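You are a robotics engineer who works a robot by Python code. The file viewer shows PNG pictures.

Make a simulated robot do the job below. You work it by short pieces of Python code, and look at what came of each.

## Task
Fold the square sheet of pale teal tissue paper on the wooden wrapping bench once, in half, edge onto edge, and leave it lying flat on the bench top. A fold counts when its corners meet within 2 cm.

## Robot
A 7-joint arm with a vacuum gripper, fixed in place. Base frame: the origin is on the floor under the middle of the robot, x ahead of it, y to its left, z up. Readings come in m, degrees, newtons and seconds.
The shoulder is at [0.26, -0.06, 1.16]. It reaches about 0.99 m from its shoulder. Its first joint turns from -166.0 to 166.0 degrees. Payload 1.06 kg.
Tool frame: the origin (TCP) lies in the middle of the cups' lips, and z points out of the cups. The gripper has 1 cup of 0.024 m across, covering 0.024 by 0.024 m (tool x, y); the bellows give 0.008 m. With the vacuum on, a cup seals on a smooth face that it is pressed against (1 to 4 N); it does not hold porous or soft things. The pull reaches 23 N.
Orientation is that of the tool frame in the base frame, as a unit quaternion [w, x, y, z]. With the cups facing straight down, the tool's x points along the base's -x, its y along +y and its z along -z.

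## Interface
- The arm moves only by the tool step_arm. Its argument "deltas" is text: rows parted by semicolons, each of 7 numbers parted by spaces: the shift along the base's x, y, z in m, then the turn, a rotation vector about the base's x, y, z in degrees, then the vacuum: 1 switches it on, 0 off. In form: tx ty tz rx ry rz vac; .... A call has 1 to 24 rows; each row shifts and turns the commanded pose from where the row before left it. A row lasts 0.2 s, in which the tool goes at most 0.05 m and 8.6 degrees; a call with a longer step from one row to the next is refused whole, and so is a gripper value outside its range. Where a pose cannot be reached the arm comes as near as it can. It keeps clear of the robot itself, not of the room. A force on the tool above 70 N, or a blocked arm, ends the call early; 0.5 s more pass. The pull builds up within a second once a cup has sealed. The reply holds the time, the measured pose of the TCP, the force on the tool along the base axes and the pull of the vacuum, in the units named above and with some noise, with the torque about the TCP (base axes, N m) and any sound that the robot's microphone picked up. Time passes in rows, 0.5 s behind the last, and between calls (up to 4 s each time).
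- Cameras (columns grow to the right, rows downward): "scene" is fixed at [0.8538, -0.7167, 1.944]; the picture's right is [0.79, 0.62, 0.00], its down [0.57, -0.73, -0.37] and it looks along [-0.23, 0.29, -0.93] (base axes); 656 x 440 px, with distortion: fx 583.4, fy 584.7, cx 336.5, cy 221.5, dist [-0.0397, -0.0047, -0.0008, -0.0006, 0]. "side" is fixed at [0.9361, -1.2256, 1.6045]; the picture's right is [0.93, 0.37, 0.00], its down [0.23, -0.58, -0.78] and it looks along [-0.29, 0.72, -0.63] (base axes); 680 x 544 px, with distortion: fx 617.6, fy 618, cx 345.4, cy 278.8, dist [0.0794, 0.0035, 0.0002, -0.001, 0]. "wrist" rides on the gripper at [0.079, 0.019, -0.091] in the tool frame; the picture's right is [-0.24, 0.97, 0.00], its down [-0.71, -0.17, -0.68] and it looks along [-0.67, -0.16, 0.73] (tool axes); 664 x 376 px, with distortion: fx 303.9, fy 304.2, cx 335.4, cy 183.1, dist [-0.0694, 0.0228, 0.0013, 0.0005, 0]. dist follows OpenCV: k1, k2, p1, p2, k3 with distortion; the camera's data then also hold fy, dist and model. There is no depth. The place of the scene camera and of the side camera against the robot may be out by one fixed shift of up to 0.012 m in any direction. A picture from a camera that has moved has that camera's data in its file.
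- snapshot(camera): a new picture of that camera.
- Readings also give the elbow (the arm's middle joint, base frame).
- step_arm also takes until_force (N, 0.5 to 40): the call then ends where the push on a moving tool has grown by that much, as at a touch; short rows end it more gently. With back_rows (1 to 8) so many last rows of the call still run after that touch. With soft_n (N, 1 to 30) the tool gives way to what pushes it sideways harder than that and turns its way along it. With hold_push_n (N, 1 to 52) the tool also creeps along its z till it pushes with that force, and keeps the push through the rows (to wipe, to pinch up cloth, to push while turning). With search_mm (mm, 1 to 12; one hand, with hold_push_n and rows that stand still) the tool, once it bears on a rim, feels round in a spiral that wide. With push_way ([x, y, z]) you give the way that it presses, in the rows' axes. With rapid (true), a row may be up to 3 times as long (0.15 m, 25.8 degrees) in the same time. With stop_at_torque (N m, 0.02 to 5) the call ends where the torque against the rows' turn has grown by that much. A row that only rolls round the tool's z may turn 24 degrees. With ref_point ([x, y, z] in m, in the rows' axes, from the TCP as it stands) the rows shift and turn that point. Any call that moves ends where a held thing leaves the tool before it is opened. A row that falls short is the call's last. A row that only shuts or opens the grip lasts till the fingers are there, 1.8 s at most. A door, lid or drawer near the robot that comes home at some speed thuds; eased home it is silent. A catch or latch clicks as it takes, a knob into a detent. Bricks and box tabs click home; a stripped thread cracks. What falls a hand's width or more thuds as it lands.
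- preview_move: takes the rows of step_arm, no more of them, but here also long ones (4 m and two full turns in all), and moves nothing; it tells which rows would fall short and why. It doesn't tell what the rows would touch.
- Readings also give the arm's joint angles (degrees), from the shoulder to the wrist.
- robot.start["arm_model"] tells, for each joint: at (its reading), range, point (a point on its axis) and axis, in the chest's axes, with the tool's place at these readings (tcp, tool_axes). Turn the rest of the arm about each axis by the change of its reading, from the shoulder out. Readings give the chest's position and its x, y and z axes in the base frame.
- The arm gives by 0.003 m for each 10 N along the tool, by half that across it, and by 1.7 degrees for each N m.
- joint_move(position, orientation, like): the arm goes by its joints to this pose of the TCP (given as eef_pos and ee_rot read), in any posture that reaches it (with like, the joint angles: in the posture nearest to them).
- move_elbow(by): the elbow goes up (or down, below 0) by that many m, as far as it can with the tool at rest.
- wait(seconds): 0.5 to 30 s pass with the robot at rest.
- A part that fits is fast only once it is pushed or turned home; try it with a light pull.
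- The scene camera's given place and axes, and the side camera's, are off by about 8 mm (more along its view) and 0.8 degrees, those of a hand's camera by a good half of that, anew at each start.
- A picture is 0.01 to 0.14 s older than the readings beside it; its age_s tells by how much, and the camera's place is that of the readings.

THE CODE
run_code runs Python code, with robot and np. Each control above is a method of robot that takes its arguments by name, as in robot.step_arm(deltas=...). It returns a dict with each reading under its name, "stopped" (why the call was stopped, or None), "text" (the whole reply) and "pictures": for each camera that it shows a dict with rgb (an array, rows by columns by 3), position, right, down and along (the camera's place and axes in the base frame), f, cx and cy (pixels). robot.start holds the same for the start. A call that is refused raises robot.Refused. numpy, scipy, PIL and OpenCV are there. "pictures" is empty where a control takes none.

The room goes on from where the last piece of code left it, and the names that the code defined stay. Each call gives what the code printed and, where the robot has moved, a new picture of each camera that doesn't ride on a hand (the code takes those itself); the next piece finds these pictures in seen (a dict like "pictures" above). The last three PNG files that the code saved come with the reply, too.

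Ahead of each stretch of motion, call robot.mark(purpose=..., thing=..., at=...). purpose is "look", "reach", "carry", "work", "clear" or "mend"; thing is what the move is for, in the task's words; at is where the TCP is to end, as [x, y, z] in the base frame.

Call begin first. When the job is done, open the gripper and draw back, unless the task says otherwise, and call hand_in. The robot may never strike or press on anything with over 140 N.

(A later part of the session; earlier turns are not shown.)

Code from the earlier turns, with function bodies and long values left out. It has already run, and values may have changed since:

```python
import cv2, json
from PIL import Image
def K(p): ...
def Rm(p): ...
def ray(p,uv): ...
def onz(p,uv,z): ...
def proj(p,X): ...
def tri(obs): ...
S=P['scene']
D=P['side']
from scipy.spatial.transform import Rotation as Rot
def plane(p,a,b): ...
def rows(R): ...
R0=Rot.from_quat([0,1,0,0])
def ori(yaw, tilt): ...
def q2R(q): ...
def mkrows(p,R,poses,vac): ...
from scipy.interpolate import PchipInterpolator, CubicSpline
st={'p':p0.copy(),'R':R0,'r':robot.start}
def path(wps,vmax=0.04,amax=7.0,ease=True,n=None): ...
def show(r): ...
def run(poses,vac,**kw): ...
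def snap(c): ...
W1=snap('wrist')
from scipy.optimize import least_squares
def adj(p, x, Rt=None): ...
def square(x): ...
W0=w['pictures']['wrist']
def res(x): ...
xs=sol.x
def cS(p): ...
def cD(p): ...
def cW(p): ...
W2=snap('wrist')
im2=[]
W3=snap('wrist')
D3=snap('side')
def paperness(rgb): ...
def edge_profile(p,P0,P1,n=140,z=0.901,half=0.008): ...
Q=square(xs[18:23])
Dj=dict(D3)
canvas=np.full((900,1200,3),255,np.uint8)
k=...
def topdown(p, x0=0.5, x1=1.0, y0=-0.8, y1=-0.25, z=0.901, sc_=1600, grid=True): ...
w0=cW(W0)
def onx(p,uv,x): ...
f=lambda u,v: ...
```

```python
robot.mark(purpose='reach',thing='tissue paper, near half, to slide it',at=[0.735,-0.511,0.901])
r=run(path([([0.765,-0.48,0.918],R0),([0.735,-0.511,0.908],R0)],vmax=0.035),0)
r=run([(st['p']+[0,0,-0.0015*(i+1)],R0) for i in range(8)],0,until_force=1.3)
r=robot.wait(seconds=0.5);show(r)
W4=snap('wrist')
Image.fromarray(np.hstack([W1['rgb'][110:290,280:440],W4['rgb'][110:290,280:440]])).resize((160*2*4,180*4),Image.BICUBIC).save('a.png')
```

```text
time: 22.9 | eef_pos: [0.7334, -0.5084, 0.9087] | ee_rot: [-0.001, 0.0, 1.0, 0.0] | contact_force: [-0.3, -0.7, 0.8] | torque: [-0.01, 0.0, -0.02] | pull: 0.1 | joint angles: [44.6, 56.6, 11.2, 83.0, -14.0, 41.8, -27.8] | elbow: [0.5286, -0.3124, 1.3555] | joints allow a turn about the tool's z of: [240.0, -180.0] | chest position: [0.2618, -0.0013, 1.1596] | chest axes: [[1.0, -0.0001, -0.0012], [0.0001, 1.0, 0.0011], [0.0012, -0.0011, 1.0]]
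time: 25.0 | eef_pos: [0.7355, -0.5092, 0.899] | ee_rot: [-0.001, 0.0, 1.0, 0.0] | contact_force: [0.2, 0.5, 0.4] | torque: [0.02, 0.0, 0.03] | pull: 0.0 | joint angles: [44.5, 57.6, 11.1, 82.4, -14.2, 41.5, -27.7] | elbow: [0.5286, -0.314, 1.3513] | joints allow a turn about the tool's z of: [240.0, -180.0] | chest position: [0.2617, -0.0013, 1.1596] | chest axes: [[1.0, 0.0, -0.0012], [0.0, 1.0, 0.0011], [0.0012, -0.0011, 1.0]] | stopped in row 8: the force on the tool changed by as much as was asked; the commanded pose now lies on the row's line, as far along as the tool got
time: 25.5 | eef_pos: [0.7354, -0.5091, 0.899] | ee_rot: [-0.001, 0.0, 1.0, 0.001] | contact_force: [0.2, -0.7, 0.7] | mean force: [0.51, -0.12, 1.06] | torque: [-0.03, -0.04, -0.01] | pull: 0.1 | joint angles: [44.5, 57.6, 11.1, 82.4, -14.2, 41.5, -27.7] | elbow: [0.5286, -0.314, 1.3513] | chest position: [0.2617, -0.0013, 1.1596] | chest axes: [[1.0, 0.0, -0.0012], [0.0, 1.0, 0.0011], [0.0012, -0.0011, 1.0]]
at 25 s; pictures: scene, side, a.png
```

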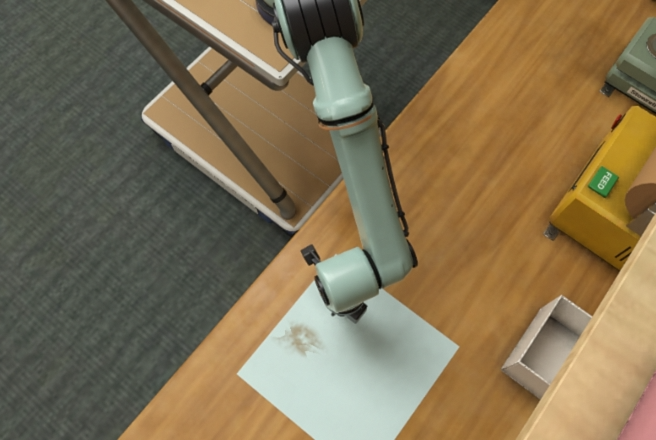

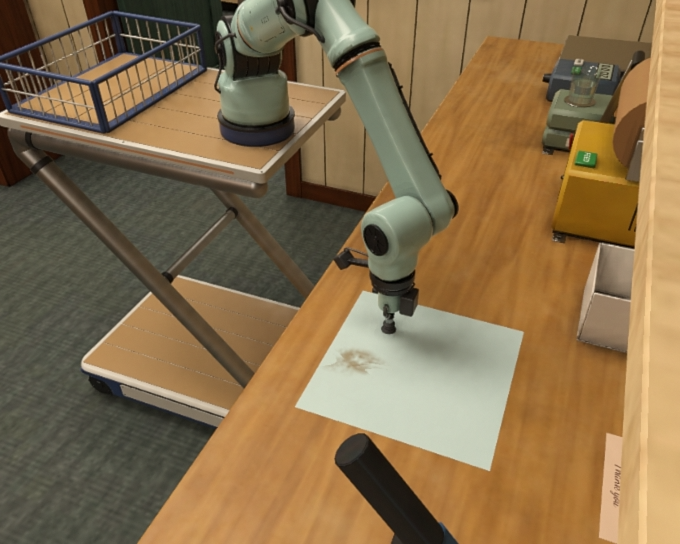

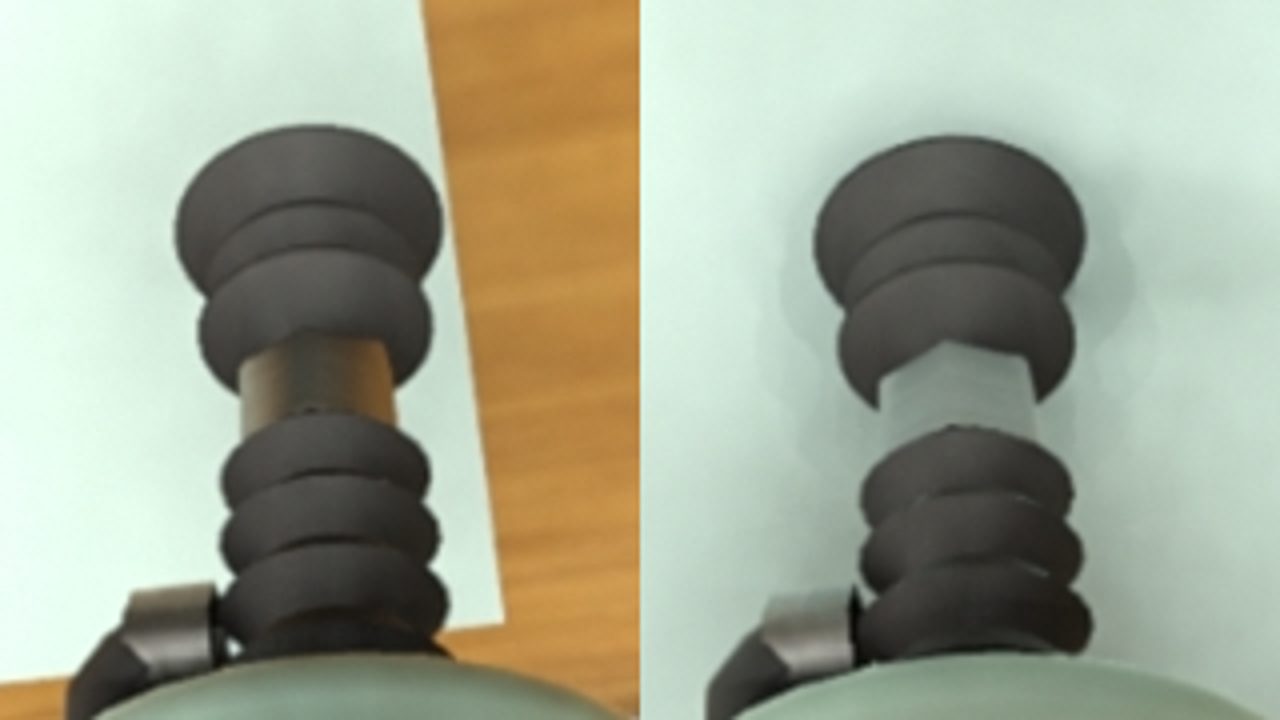

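```python
st['p']=np.array([0.735,-0.511,0.899])
robot.mark(purpose='carry',thing='tissue paper, slid until its near edge overhangs the bench',at=[0.597,-0.385,0.899])
u=np.array([-0.13,0.12,0]);u/=np.linalg.norm(u)
r=run(path([(st['p']+0.04*u,R0)],vmax=0.01),0)
def look(n='a.png',**kw):
    global Sx,Dx,Wx
    Sx=cS(snap('scene'));Dx=cD(snap('side'));Wx=cW(snap('wrist'))
    Image.fromarray(np.hstack([topdown(Sx,**kw),topdown(Dx,**kw)])).save(n)
    Image.fromarray(Wx['rgb']).resize((1328,752),Image.BICUBIC).save('c.png')
look()
```

```text
time: 27.2 | eef_pos: [0.7054, -0.481, 0.8992] | ee_rot: [-0.001, 0.0, 1.0, 0.0] | contact_force: [-1.0, -0.9, 0.7] | torque: [0.01, -0.02, -0.01] | pull: 0.1 | joint angles: [43.6, 53.4, 9.5, 92.0, -13.1, 35.7, -27.2] | elbow: [0.5225, -0.301, 1.3743] | joints allow a turn about the tool's z of: [250.0, -180.0] | chest position: [0.2617, -0.0012, 1.1596] | chest axes: [[1.0, 0.0, -0.0011], [0.0, 1.0, 0.001], [0.0011, -0.001, 1.0]]
at 27 s; pictures: scene, side, a.png, c.png
```

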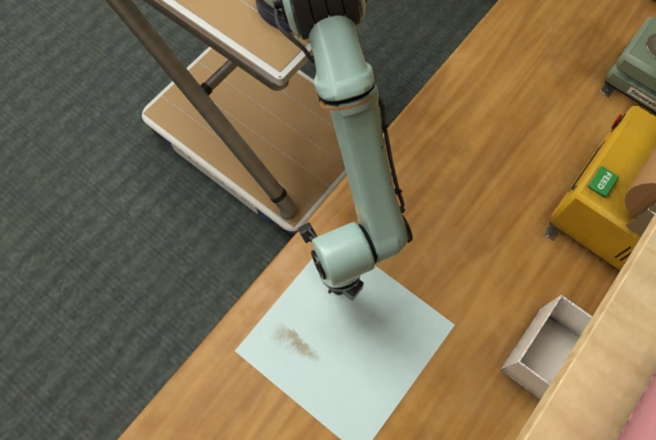

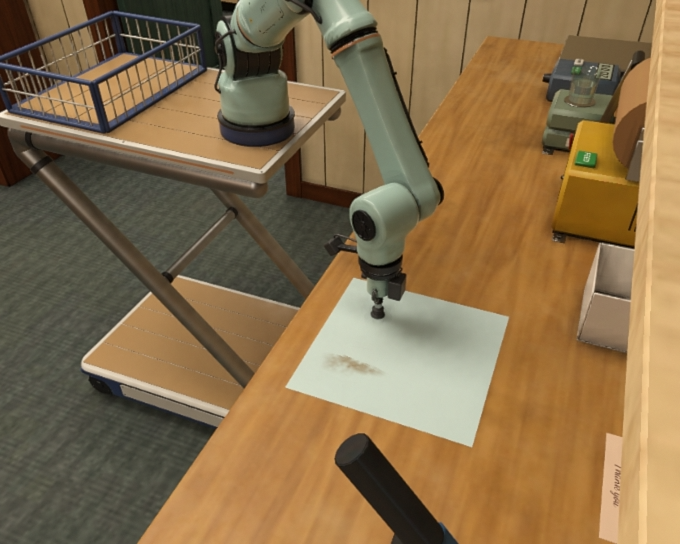

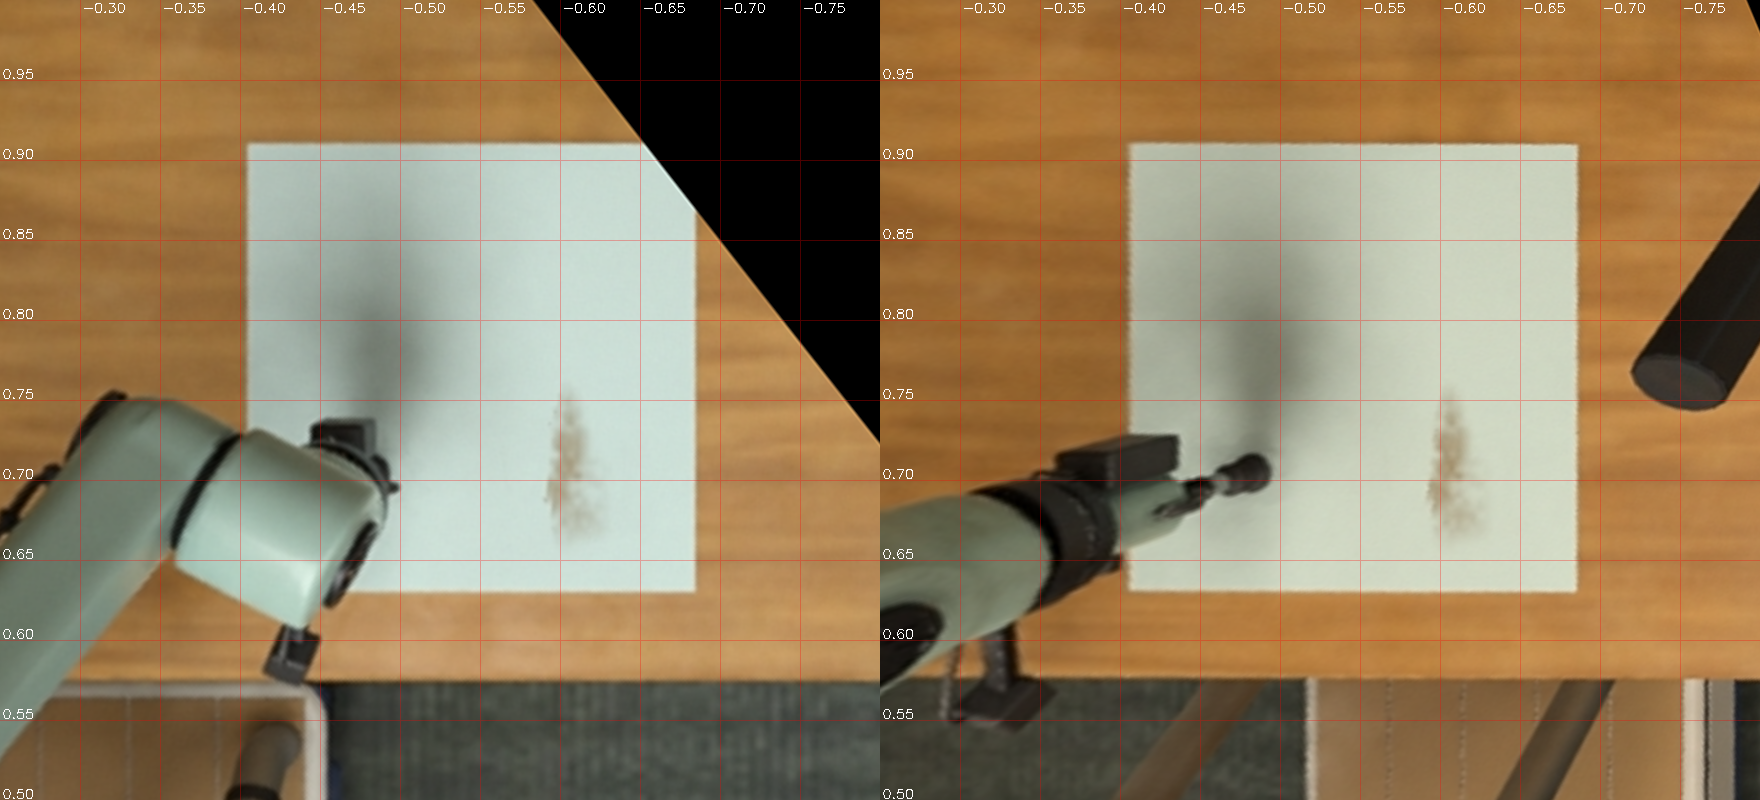

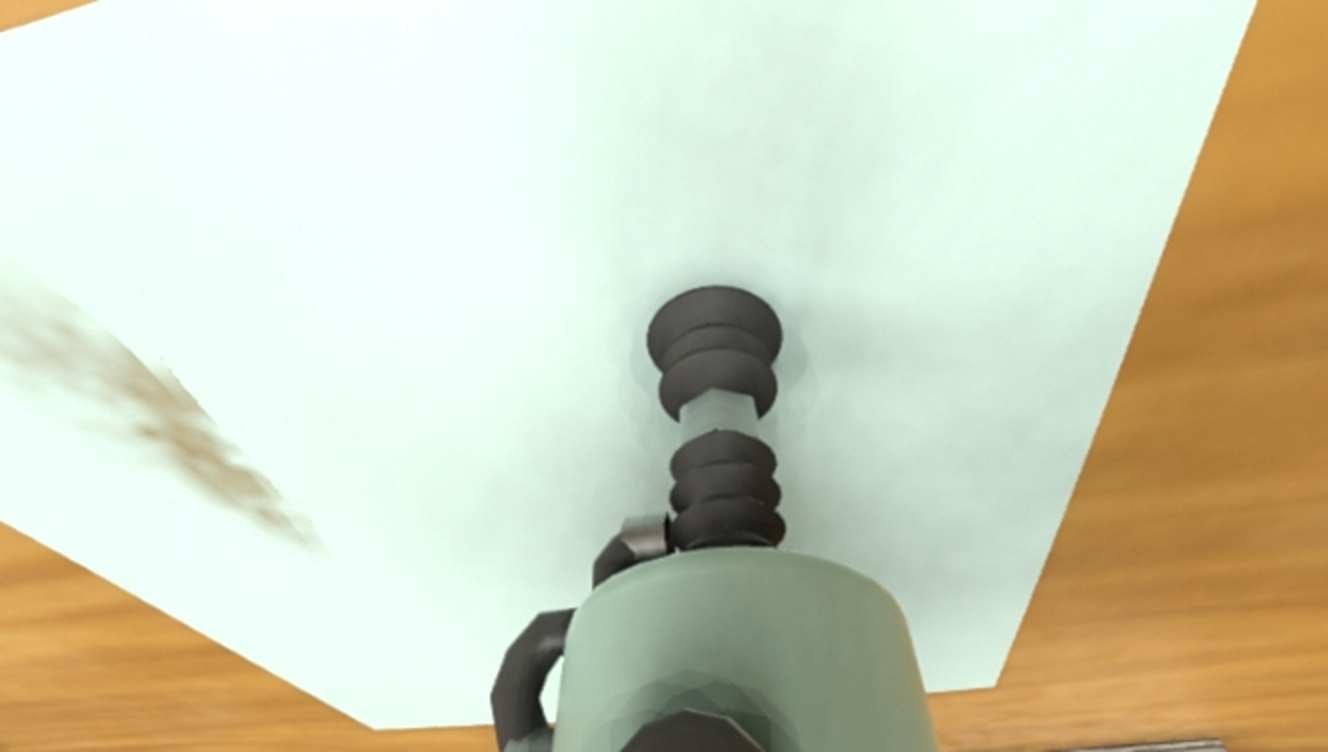

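```python
r=run(path([([0.606,-0.392,0.899],R0)],vmax=0.018),0)
look(x0=0.45,x1=0.9,y0=-0.7,y1=-0.2)
Image.fromarray(Dx['rgb'][200:420,230:500]).resize((1080,880),Image.BICUBIC).save('b.png')
```

```text
time: 30.2 | eef_pos: [0.6044, -0.391, 0.8984] | ee_rot: [-0.001, 0.0, 1.0, 0.001] | contact_force: [0.3, -0.9, 1.6] | torque: [-0.01, 0.01, 0.03] | pull: 0.0 | joint angles: [39.7, 43.2, 4.8, 119.0, -10.3, 18.2, -26.4] | elbow: [0.5018, -0.2575, 1.4327] | joints allow a turn about the tool's z of: [260.0, -200.0] | chest position: [0.2616, -0.001, 1.1596] | chest axes: [[1.0, 0.0, -0.0011], [0.0, 1.0, 0.0009], [0.0011, -0.0009, 1.0]]
at 30 s; pictures: scene, side, a.png, c.png, b.png
```

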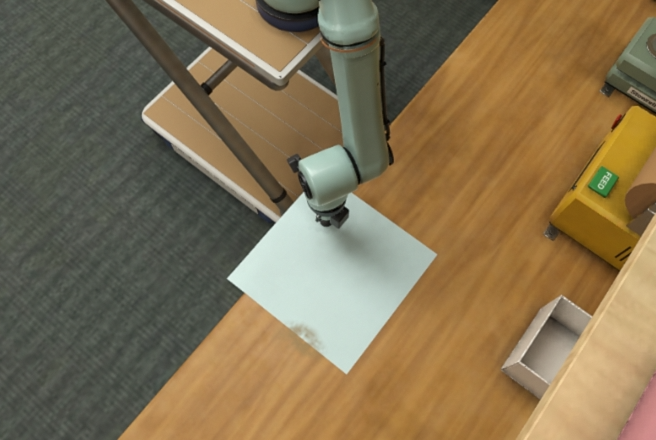

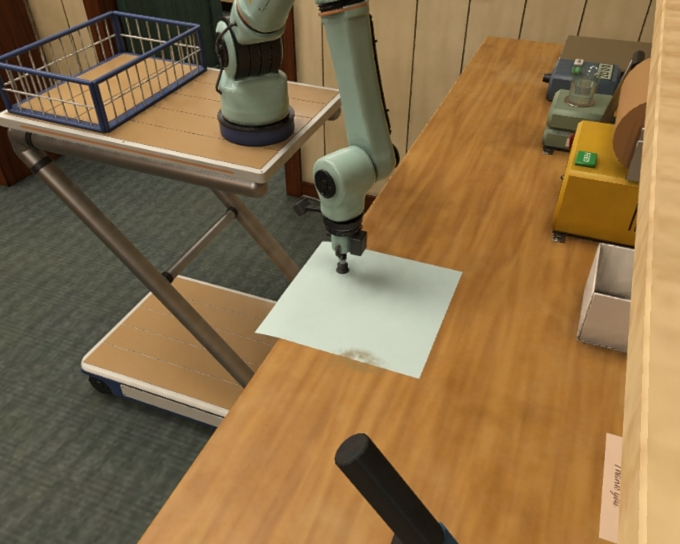

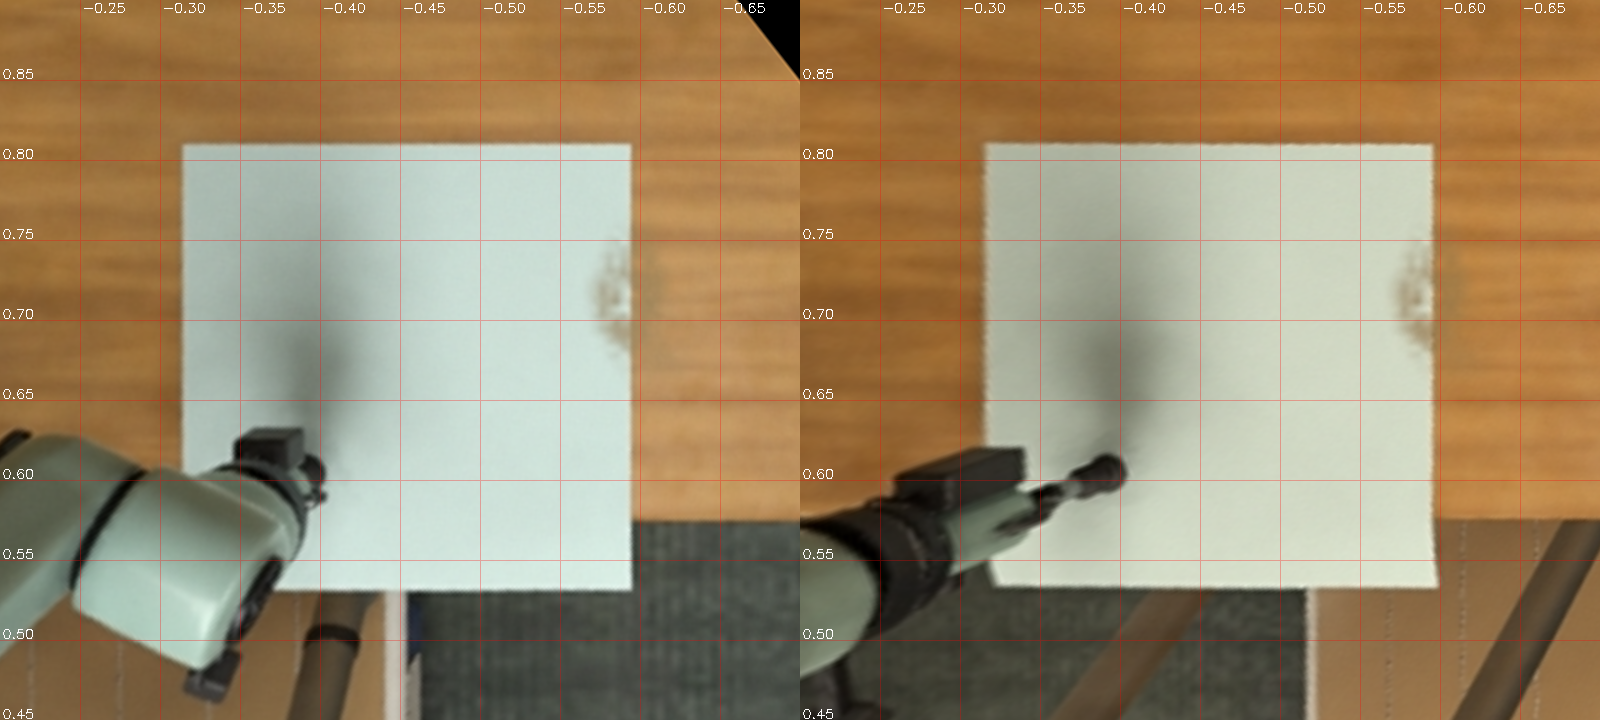

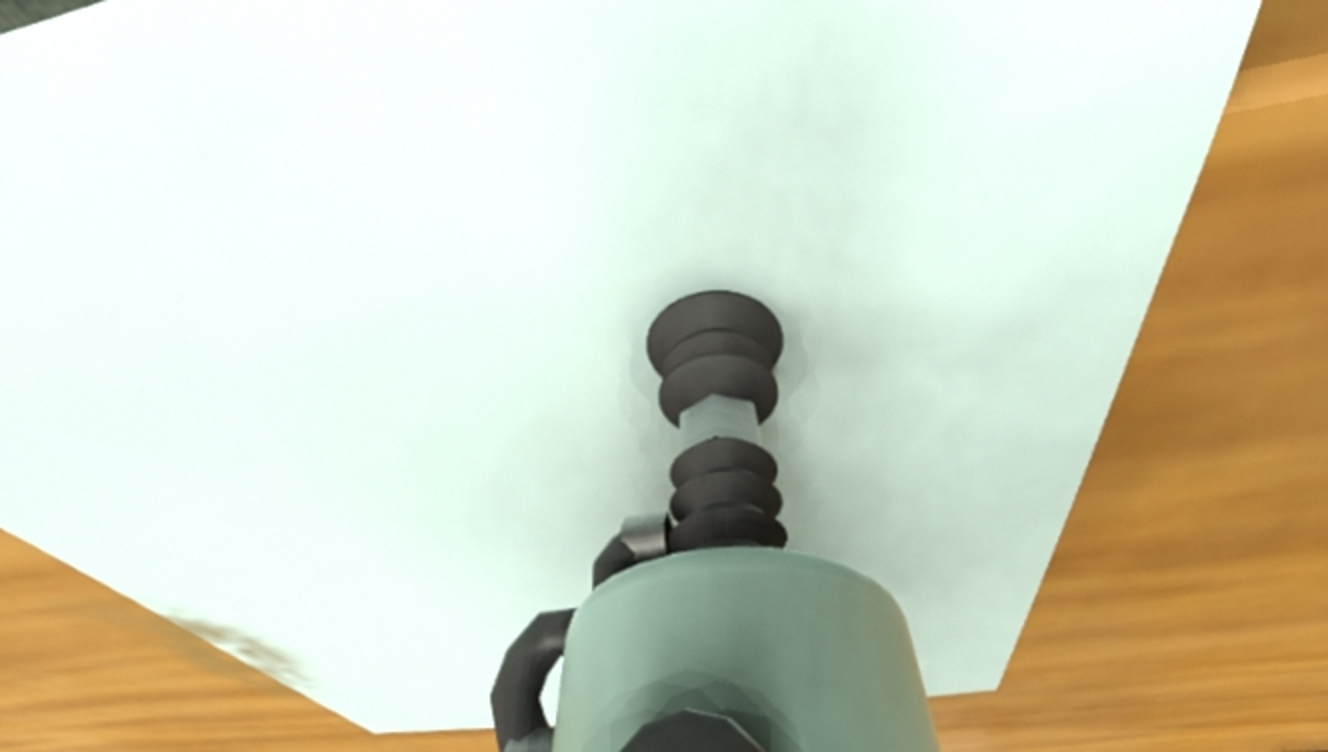

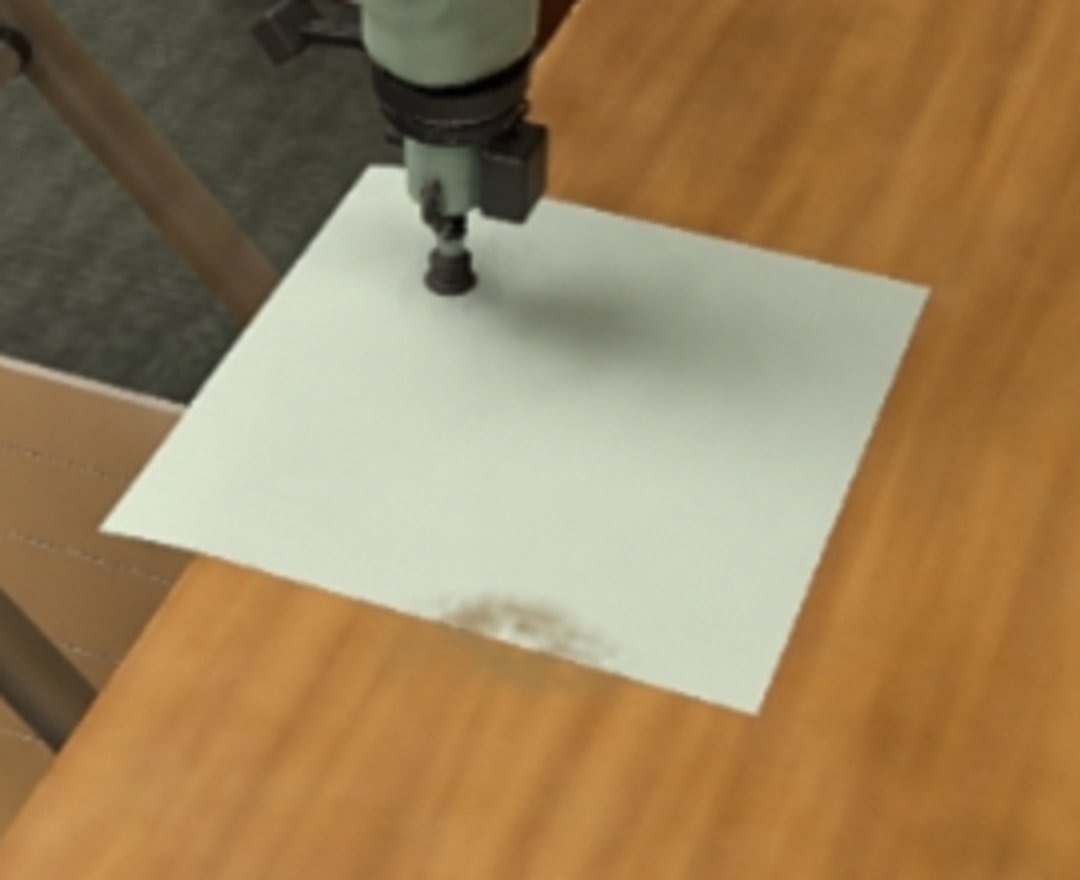

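```python
r=robot.wait(seconds=1.0);show(r)
Sy=cS(snap('scene'));Dy=cD(snap('side'))
def prof(p,y,xa,xb,n=60):
    pr=edge_profile(p,[xa,y,0.9005],[xb,y,0.9005],n=n,half=0.012)
    return xa+pr[:,0]*np.sign(xb-xa),pr[:,1]
for nm,p in (('side0',Dx),('side1',Dy),('scene1',Sy)):
    x_,d_=prof(p,-0.595,0.528,0.68,39)
    print(nm,np.round(d_*1000,1).tolist())
print(np.round(x_,3).tolist())
x_,d_=prof(Dy,-0.315,0.528,0.68,39);print(np.round(d_*1000,1).tolist())
import importlib.util
print([m for m in ('numba','matplotlib','cffi') if importlib.util.find_spec(m)])
import shutil,os;print(shutil.which('gcc'),shutil.which('cc'),os.cpu_count())
```

```text
time: 31.2 | eef_pos: [0.6045, -0.391, 0.8985] | ee_rot: [-0.001, 0.0, 1.0, 0.0] | contact_force: [-0.5, 0.5, 2.5] | mean force: [-0.56, -0.07, 1.53] | torque: [0.01, -0.02, 0.0] | pull: 0.0 | joint angles: [39.7, 43.2, 4.8, 119.0, -10.3, 18.2, -26.4] | elbow: [0.5018, -0.2575, 1.4327] | chest position: [0.2616, -0.001, 1.1596] | chest axes: [[1.0, 0.0, -0.001], [0.0, 1.0, 0.0009], [0.001, -0.0009, 1.0]]
side0 [nan, -3.1, -2.8, -2.0, -1.5, -1.0, -0.8, -0.5, -0.3, -0.1, 0.1, 0.3, 1.1, 0.6, 1.0, 0.6, 0.5, 0.6, 0.6, 0.6, 0.2, -0.1, 0.1, -0.0, 0.1, 0.3, 0.1, -0.1, 0.1, 0.0, -0.1, 0.0, -0.0, 0.2, 0.2, 0.1, 0.4, 0.5, -0.0]
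side1 [nan, -3.0, -2.7, -2.0, -1.6, -1.0, -0.6, -0.5, -0.5, -0.1, 0.1, 0.3, 1.2, 0.7, 1.1, 0.7, 0.4, 0.6, 0.8, 0.7, 0.2, -0.1, 0.2, 0.1, 0.2, 0.4, 0.1, -0.2, 0.1, -0.1, -0.1, -0.1, 0.2, 0.2, 0.4, 0.1, 0.3, 0.5, -0.1]
scene1 [0.7, 0.4, 0.5, 0.7, 0.8, 0.8, 1.0, 0.8, 0.9, 0.7, 0.6, 1.0, 1.0, 0.7, 0.9, 1.0, 0.9, 0.7, 0.7, 0.4, 0.8, 1.2, 1.2, 1.1, 1.1, 1.1, 1.1, 0.9, 1.2, 0.9, 1.0, 0.9, 1.0, 1.2, 1.2, 1.2, 1.6, 1.3, 0.8]
[0.532, 0.536, 0.54, 0.543, 0.547, 0.551, 0.555, 0.559, 0.562, 0.566, 0.57, 0.574, 0.577, 0.581, 0.585, 0.589, 0.593, 0.596, 0.6, 0.604, 0.608, 0.612, 0.615, 0.619, 0.623, 0.627, 0.631, 0.634, 0.638, 0.642, 0.646, 0.649, 0.653, 0.657, 0.661, 0.665, 0.668, 0.672, 0.676]
[nan, -6.4, -5.2, -4.3, -9.1, -3.0, -3.9, nan, nan, nan, -6.6, nan, nan, nan, nan, nan, nan, nan, nan, nan, nan, nan, nan, nan, 1.0, 0.9, 0.6, 0.8, 0.9, 1.0, 1.2, 0.5, 0.7, 0.4, 0.6, 0.4, 0.3, 0.5, 0.6]
[]
None None 2
at 31 s; pictures: scene, side
```

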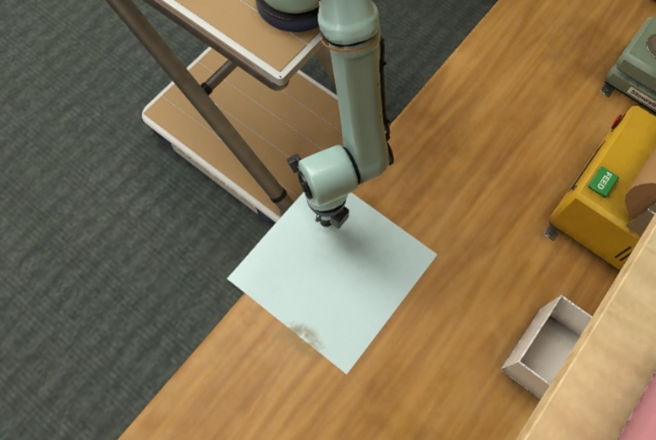

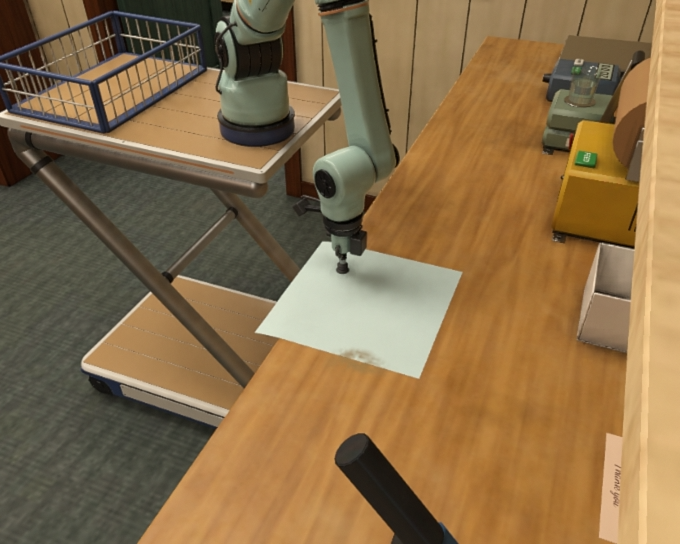

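```python
import time
from PIL import ImageDraw
def sim(tipfun,T,mub,muc,c,x_near=0.53,N=29,dt=2.5e-4,nrec=16,X0=None,ky=None,damp=6.0):
    mub,muc,c=[np.array(a,float) for a in (mub,muc,c)];Bn=len(mub);h=0.28/(N-1)
    X=np.zeros((Bn,N),complex)+(x_near+h*np.arange(N)) if X0 is None else X0.copy()
    V=np.zeros_like(X);m=h/9.81;Bk=(c**3/h)[:,None];th0=np.zeros((Bn,N-2))
    ks=2000.;kn=400.
    # tool circles (along, up, radius) + bench corner
    loc=np.array([-0.002+0.010j,-0.002-0.010j,-0.002+0j,-0.054+0.019j,-0.054-0.019j,-0.075-0.019j,-0.104+0.036j,-0.104-0.036j]);rad=np.array([.0025,.0025,.0025,.004,.004,.004,.004,.004,.003])
    M=len(rad);ft=np.zeros((Bn,M));fb=np.zeros((Bn,N));rec=[];Cp=None
    mu=np.concatenate([np.repeat(muc[:,None],3,1),np.full((Bn,5),0.6),mub[:,None]],1)
    bi=np.arange(Bn)[:,None];ns=int(T/dt)
    for it in range(ns+1):
        t=it/ns
        tip,ang=tipfun(t)
        C=np.concatenate([tip[:,None]+loc[None]*np.exp(1j*ang)[:,None],np.full((Bn,1),0.578-0.003j)],1)
        Vc=(C-Cp)/dt if Cp is not None else 0*C;Cp=C
        E=np.diff(X,axis=1);l=np.abs(E);Tn=E/l;dV=np.diff(V,axis=1)
        f=(ks*(l-h)+0.3*(dV*Tn.conj()).real)*Tn
        th=np.angle(Tn[:,1:]*Tn[:,:-1].conj())
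        if ky is not None:
            e=th-th0;th0+=e-np.clip(e,-ky*h,ky*h)
        om=(dV*Tn.conj()).imag/l
        Mo=Bk*((th-th0)+0.0003*np.diff(om,axis=1))
        q=np.zeros((Bn,N-1));q[:,1:]-=Mo;q[:,:-1]+=Mo
        f=f-1j*Tn*q/l
        F=np.zeros_like(X);F[:,:-1]+=f;F[:,1:]-=f
        F+=-1j*h-damp*m*V
        on=X.real>0.578
        n_=np.maximum(-X.imag*kn-0.5*V.imag*(X.imag<0),0)*on
        fb=np.clip(fb-kn*V.real*dt,-mub[:,None]*n_,mub[:,None]*n_)
        F+=1j*n_+fb-0.2*V.real*(n_>0)*(np.abs(fb)<mub[:,None]*n_*0.999)
        s=np.clip(((C[:,:,None]-X[:,None,:-1])*Tn.conj()[:,None,:]).real/l[:,None,:],0,1)
        Dv=X[:,None,:-1]+s*E[:,None,:]-C[:,:,None];k=np.abs(Dv).argmin(2)
        mi=np.arange(M)[None];d=Dv[bi,mi,k];ss=s[bi,mi,k];ad=np.abs(d)+1e-9;nn=d/ad
        vr=(V[bi,k]*(1-ss)+V[bi,k+1]*ss-Vc)*nn.conj()
        pen=rad-ad;fn=np.maximum(kn*pen-0.3*vr.real,0)*(pen>0)
        ft=np.clip(ft-kn*vr.imag*dt,-mu*fn,mu*fn);G=(fn+1j*ft)*nn
        np.add.at(F,(bi+0*k,k),G*(1-ss));np.add.at(F,(bi+0*k,k+1),G*ss)
        V=V+F/m*dt;X=X+V*dt
        if it%(ns//nrec)==0: rec.append((X.copy(),C.copy(),(k+ss)[:,:3].copy()*h,fn.copy()))
    return rec
def draw(rec,labels,cols=4,fn='a.png',x0=0.48,sc_=900):
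    Bn=len(labels);Wd,H=int(0.5*sc_),int(0.26*sc_);im=Image.new('RGB',(Wd*cols,H*((Bn+cols-1)//cols)),'white');dr=ImageDraw.Draw(im)
    for b in range(Bn):
        ox,oy=(b%cols)*Wd,(b//cols)*H
        f=lambda z:(ox+(z.real-x0)*sc_,oy+H-25-z.imag*sc_)
        dr.line([f(0.575+0j),f(0.97+0j)],fill='brown');dr.text((ox+4,oy+2),labels[b],fill='black')
        for i,(X,C,s,fn_) in enumerate(rec):
            a=i/(len(rec)-1);col=(int(255*a),0,int(255*(1-a)))
            dr.line([f(z) for z in X[b]],fill=col,width=2 if i==len(rec)-1 else 1);dr.line([f(C[b,0]),f(C[b,1])],fill=(0,160,0),width=2)
    im.save(fn)
cases=[(mb,H) for mb in (0.25,0.35,0.5,0.7) for H in (0.06,0.09,0.12,0.15)]
Hs=np.array([c_[1] for c_ in cases])
def tipfun(t):
    a=np.pi*t
    x=0.565+(0.775-0.565)*(1-np.cos(a))/2;z=-0.02+0.034*t+Hs*np.sin(a)
    return x+1j*z, np.full(len(Hs),np.radians(-15*t))
t0=time.time()
rec=sim(tipfun,3.0,[c_[0] for c_ in cases],[1.0]*16,[0.06]*16)
print(time.time()-t0)
draw(rec,[str(c_) for c_ in cases])
```

```text
7.950101852416992
at 31 s; pictures: a.png
```

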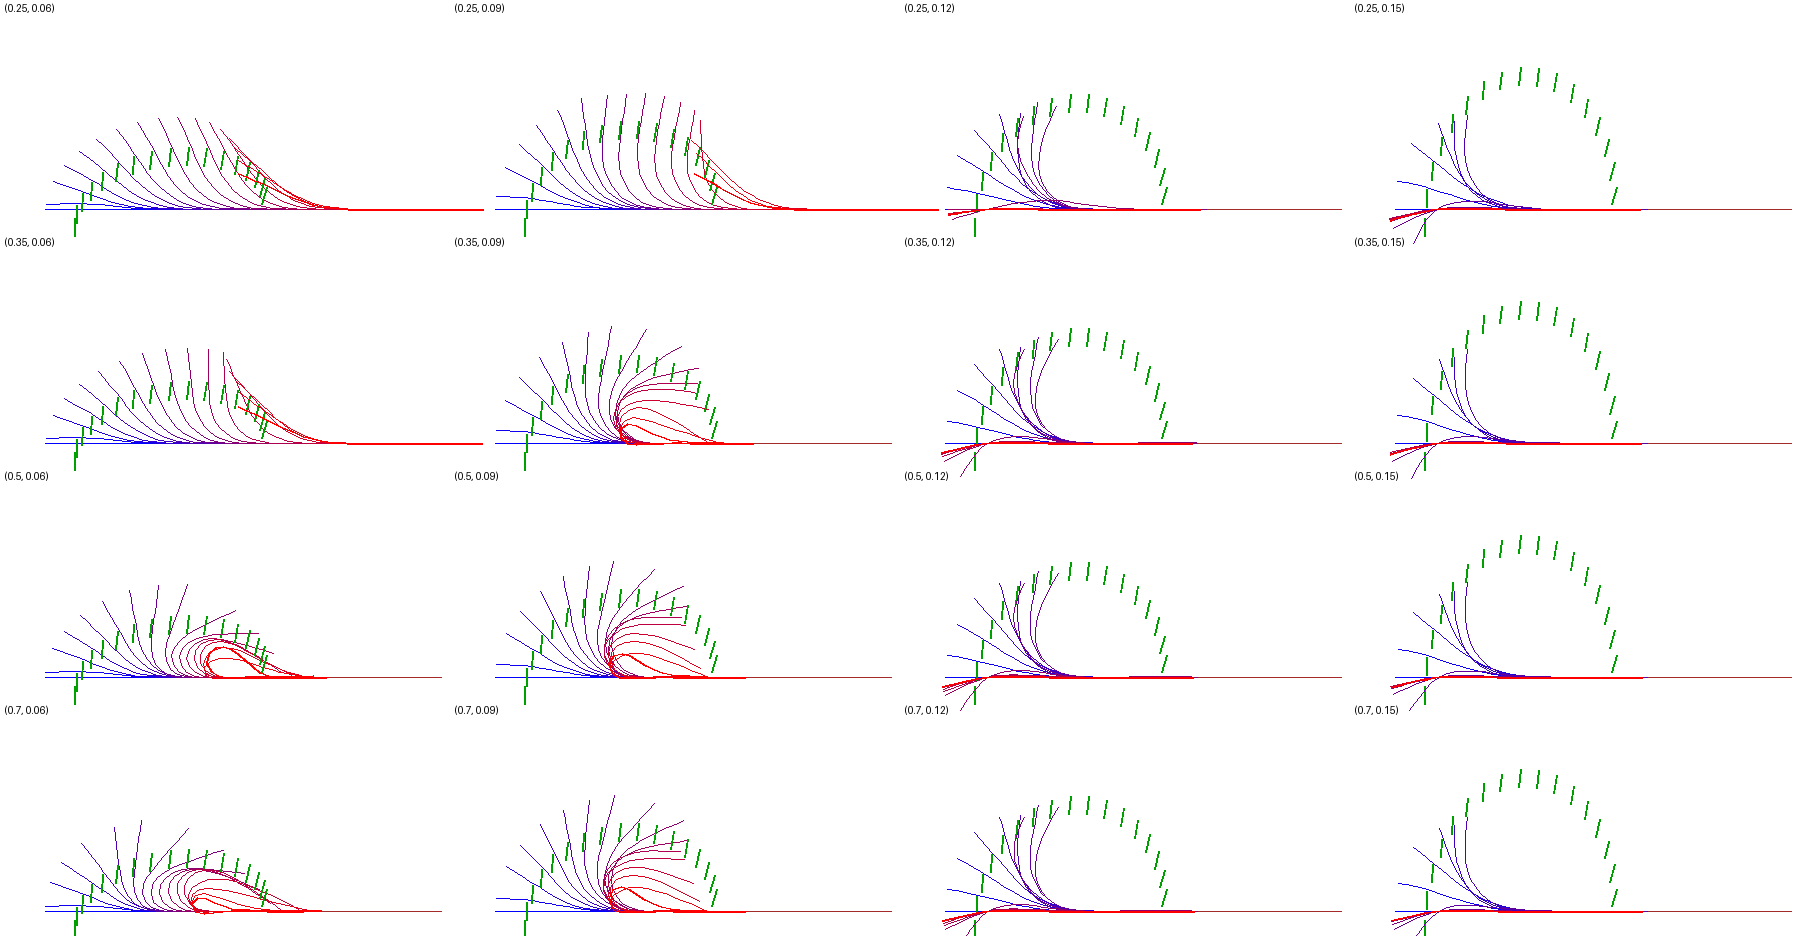

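```python
def mkpath(pts):
    pts=np.array(pts,float);d=np.r_[0,np.cumsum(np.hypot(*np.diff(pts[:,:2],axis=0).T))];d/=d[-1]
    return CubicSpline(d,pts,bc_type='natural')(np.linspace(0,1,401))
paths={
'p1':[(0.563,-0.02,0),(0.566,0.01,0),(0.585,0.055,0),(0.62,0.085,3),(0.66,0.094,8),(0.70,0.083,14),(0.74,0.052,20),(0.77,0.014,27)],
'p2':[(0.563,-0.02,0),(0.566,0.01,0),(0.585,0.06,0),(0.62,0.094,3),(0.66,0.102,8),(0.70,0.086,14),(0.74,0.052,20),(0.77,0.014,27)],
'p3':[(0.563,-0.02,0),(0.566,0.01,0),(0.585,0.045,0),(0.62,0.078,3),(0.66,0.098,8),(0.70,0.098,14),(0.745,0.065,20),(0.78,0.014,27)],
'p4':[(0.563,-0.02,0),(0.566,0.01,0),(0.585,0.06,0),(0.62,0.092,3),(0.655,0.092,8),(0.69,0.068,14),(0.73,0.04,20),(0.77,0.014,27)]}
def batch(cases,T=3.0,**kw):
    A=np.array([mkpath(paths[c_[0]]) for c_ in cases])
    def tf(t):
        i=min(int(t*400),399);a=t*400-i;q=A[:,i]*(1-a)+A[:,i+1]*a
        return q[:,0]+1j*q[:,1],-np.radians(q[:,2])
    return sim(tf,T,[c_[1] for c_ in cases],[c_[2] for c_ in cases],[c_[3] for c_ in cases],**kw)
cases=[(p_,mb,1.0,0.06) for mb in (0.2,0.27,0.35,0.55) for p_ in paths]
rec=batch(cases);draw(rec,[str(c_) for c_ in cases])
AM=robot.start['arm_model'];ch=np.array([0.2618,-0.0007,1.1596])
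def fk(q):
    R=np.eye(3);t=np.zeros(3);pts=[];axs=[]
    for i in range(7):
        p=np.array(AM['point'][i]);a=np.array(AM['axis'][i]);a=a/np.linalg.norm(a)
        pts.append(R@p+t+ch);axs.append(R@a)
        Ri=Rot.from_rotvec(a*np.radians(q[i]-AM['at'][i])).as_matrix()
        t=t+R@(p-Ri@p);R=R@Ri
    return R@np.array(AM['tcp'])+t+ch,R@np.array(AM['tool_axes']).T,np.array(pts),np.array(axs)
print(fk(r['joint angles'])[0])
def ik(p,R,q0):
    def f(q):
        a,b,_,_=fk(q);return np.r_[(a-p)*1000,Rot.from_matrix(b@R.as_matrix().T).as_rotvec()*300,(q-q0)*0.01]
    return least_squares(f,np.array(q0,float)).x
q=np.array(r['joint angles'])
way=[([0.60,-0.395,0.925],ori(0,0)),([0.57,-0.41,0.94],ori(-20,20)),([0.535,-0.43,0.94],ori(-45,45)),([0.51,-0.45,0.915],ori(-70,70)),([0.51,-0.455,0.878],ori(-90,90)),([0.563,-0.455,0.877],ori(-90,90)),([0.62,-0.455,0.99],ori(-90,87)),([0.70,-0.455,0.985],ori(-90,76)),([0.77,-0.455,0.914],ori(-90,63))]
for p_,R_ in way:
    q=ik(np.array(p_),R_,q);a,b,pts,axs=fk(q)
    print(q.round(0),'elbow',pts[3].round(2),'wrist',pts[5].round(3),'fore end',(pts[5]+0.068*axs[5]).round(3),axs[5].round(2))
print(robot.preview_move(deltas=rows(mkrows(st['p'],st['R'],way,0)))['text'])
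print('cart',tri([(cS(S),(281,80)),(cD(D),(262,174))]))
```

```text
[ 0.6056045  -0.39021589  0.90078767]
[ 41.  40.   6. 120. -10.  21. -27.] elbow [ 0.49 -0.25  1.45] wrist [ 0.6   -0.395  1.123] fore end [ 0.631 -0.335  1.123] [ 0.46  0.89 -0.  ]
[ 68.  37.  25. 127.  -0.   5. -29.] elbow [ 0.38 -0.31  1.47] wrist [ 0.502 -0.41   1.126] fore end [ 0.55  -0.365  1.143] [0.7  0.66 0.26]
[109.  54.  57. 132.  -2.  -5. -27.] elbow [ 0.18 -0.4   1.38] wrist [ 0.395 -0.43   1.08 ] fore end [ 0.441 -0.409  1.126] [0.67 0.31 0.67]
[132.  85.  68. 126.  -2.   5. -29.] elbow [ 0.01 -0.39  1.18] wrist [ 0.324 -0.45   0.983] fore end [ 0.347 -0.461  1.046] [ 0.34 -0.15  0.93]
[140. 108.  69. 115.   1.  22. -29.] elbow [-0.01 -0.34  1.02] wrist [ 0.312 -0.455  0.878] fore end [ 0.312 -0.487  0.938] [ 0.   -0.48  0.88]
[134. 110.  71. 114.   1.  16. -29.] elbow [ 0.02 -0.36  1.  ] wrist [ 0.365 -0.455  0.877] fore end [ 0.365 -0.488  0.937] [ 0.   -0.48  0.88]
[124.  98.  80. 120.  11.   4. -22.] elbow [ 0.06 -0.42  1.1 ] wrist [ 0.422 -0.455  1.   ] fore end [ 0.426 -0.481  1.063] [ 0.05 -0.38  0.92]
[109.  87.  78. 113.  17.  -4. -18.] elbow [ 0.16 -0.46  1.18] wrist [ 0.508 -0.455  1.033] fore end [ 0.524 -0.475  1.096] [ 0.23 -0.3   0.93]
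[ 91.  80.  66. 101.  22.  -6. -13.] elbow [ 0.29 -0.47  1.22] wrist [ 0.594 -0.455  1.004] fore end [ 0.624 -0.47   1.063] [ 0.44 -0.22  0.87]
every row is in reach
cart (array([ 0.36243502, -0.2315528 ,  0.96412463]), [array([-0.4, -0.2]), array([0.4, 0.1])])
at 31 s; pictures: scene, side, a.png
```

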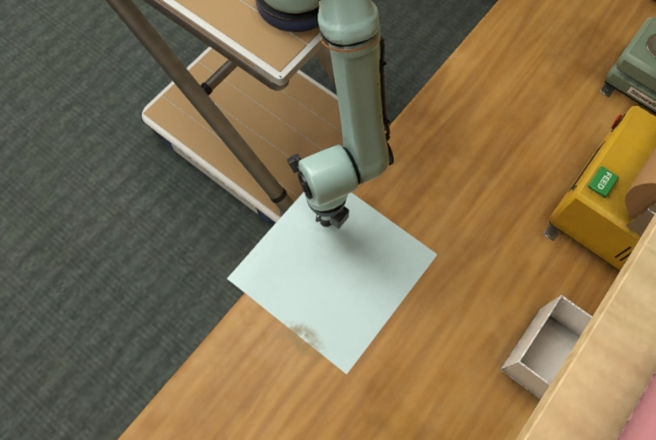

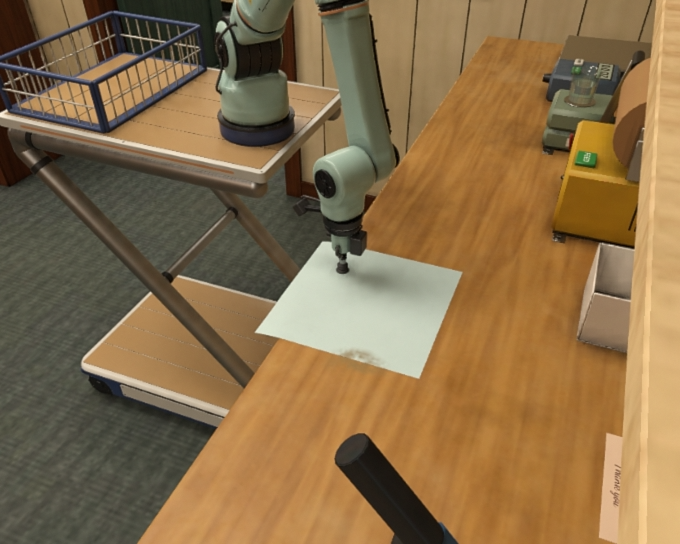

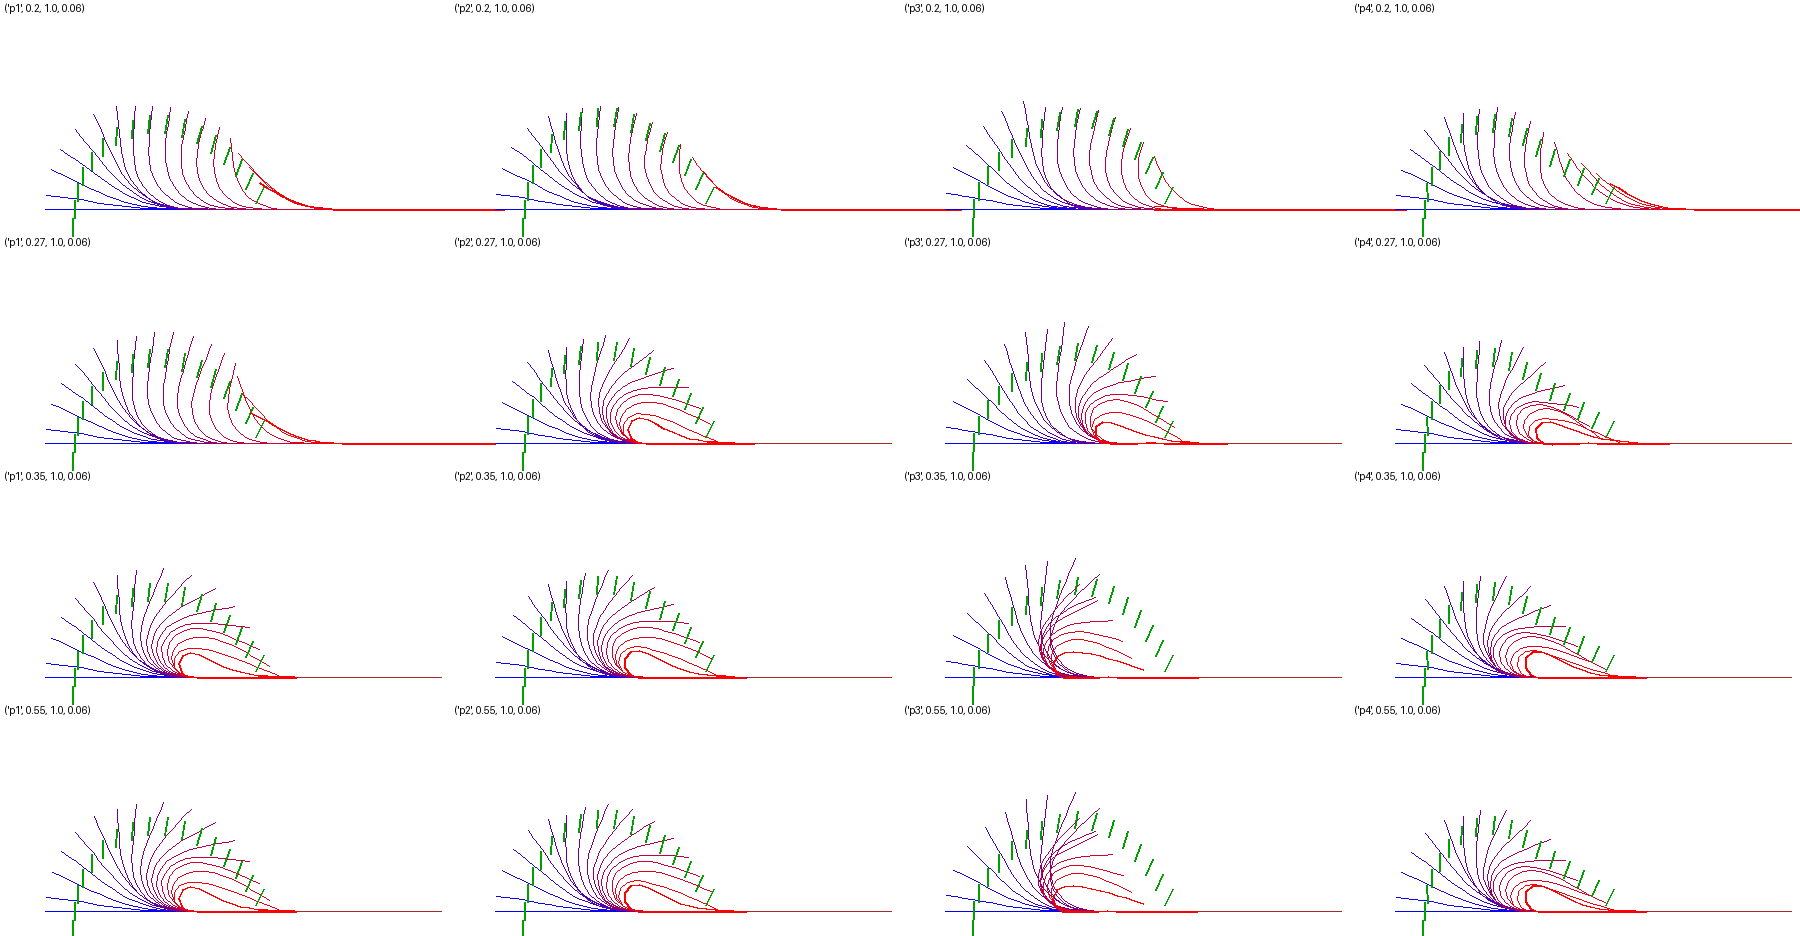

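```python
def ik3(p,R,q0,j3):
    def f(q):
        a,b,_,_=fk(q);return np.r_[(a-p)*1000,Rot.from_matrix(b@R.as_matrix().T).as_rotvec()*300,(q[2]-j3)*0.3]
    return least_squares(f,np.array(q0,float)).x
for j3 in (0,20):
    q=np.array([80,45,j3,125,-80,-80,60.]);print('j3',j3)
    for p_,R_ in [([0.50,-0.455,0.90],ori(-90,90))]+way[4:]:
        q=ik3(np.array(p_),R_,q,j3);a,b,pts,axs=fk(q)
        print(q.round(0),'err',np.linalg.norm(a-p_).round(4),'elbow',pts[3].round(2),'wrist',pts[5].round(3),'fore end',(pts[5]+0.068*axs[5]).round(3),axs[5].round(2))
```

```text
j3 0
[ 83.  68.  -0. 129. -83. -92.  74.] err 0.0 elbow [ 0.31 -0.45  1.28] wrist [ 0.302 -0.455  0.9  ] fore end [ 0.302 -0.39   0.919] [0.   0.96 0.28]
[ 81.  71.  -0. 126. -82. -93.  73.] err 0.0 elbow [ 0.32 -0.46  1.26] wrist [ 0.312 -0.455  0.878] fore end [ 0.312 -0.39   0.897] [0.   0.96 0.29]
[ 73.  71.  -0. 124. -73. -94.  75.] err 0.0 elbow [ 0.38 -0.44  1.26] wrist [ 0.365 -0.455  0.877] fore end [ 0.365 -0.389  0.894] [0.   0.97 0.25]
[ 64.  54.  -0. 131. -64. -89.  86.] err 0.0 elbow [ 0.42 -0.38  1.37] wrist [ 0.422 -0.455  1.   ] fore end [ 0.423 -0.387  1.005] [0.   1.   0.07]
[ 53.  51.  -0. 125. -54. -74.  93.] err 0.0 elbow [ 0.47 -0.34  1.39] wrist [ 0.508 -0.455  1.033] fore end [ 0.507 -0.387  1.029] [-0.01  1.   -0.06]
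[ 45.  57.  -0. 114. -49. -57.  98.] err 0.0 elbow [ 0.52 -0.32  1.35] wrist [ 0.594 -0.455  1.004] fore end [ 0.589 -0.388  0.996] [-0.06  0.99 -0.12]
j3 20
[104.  71.  20. 129. -91. -70.  73.] err 0.0 elbow [ 0.18 -0.45  1.26] wrist [ 0.302 -0.455  0.9  ] fore end [ 0.302 -0.39   0.92 ] [0.   0.96 0.29]
[103.  74.  20. 126. -90. -70.  72.] err 0.0 elbow [ 0.18 -0.46  1.24] wrist [ 0.312 -0.455  0.878] fore end [ 0.312 -0.39   0.899] [0.   0.95 0.31]
[ 94.  74.  20. 125. -82. -72.  71.] err 0.0 elbow [ 0.25 -0.47  1.24] wrist [ 0.365 -0.455  0.877] fore end [ 0.365 -0.391  0.899] [0.   0.95 0.33]
[ 82.  55.  20. 131. -68. -73.  80.] err 0.0 elbow [ 0.32 -0.41  1.37] wrist [ 0.422 -0.455  1.   ] fore end [ 0.423 -0.388  1.013] [0.01 0.98 0.18]
[ 70.  52.  20. 126. -56. -61.  85.] err 0.0 elbow [ 0.39 -0.38  1.39] wrist [ 0.508 -0.455  1.033] fore end [ 0.509 -0.387  1.039] [0.02 1.   0.09]
[ 61.  58.  20. 114. -49. -44.  85.] err 0.0 elbow [ 0.45 -0.38  1.35] wrist [ 0.594 -0.455  1.004] fore end [ 0.596 -0.387  1.009] [0.04 1.   0.07]
at 31 s; pictures: none, as the robot has not moved
```

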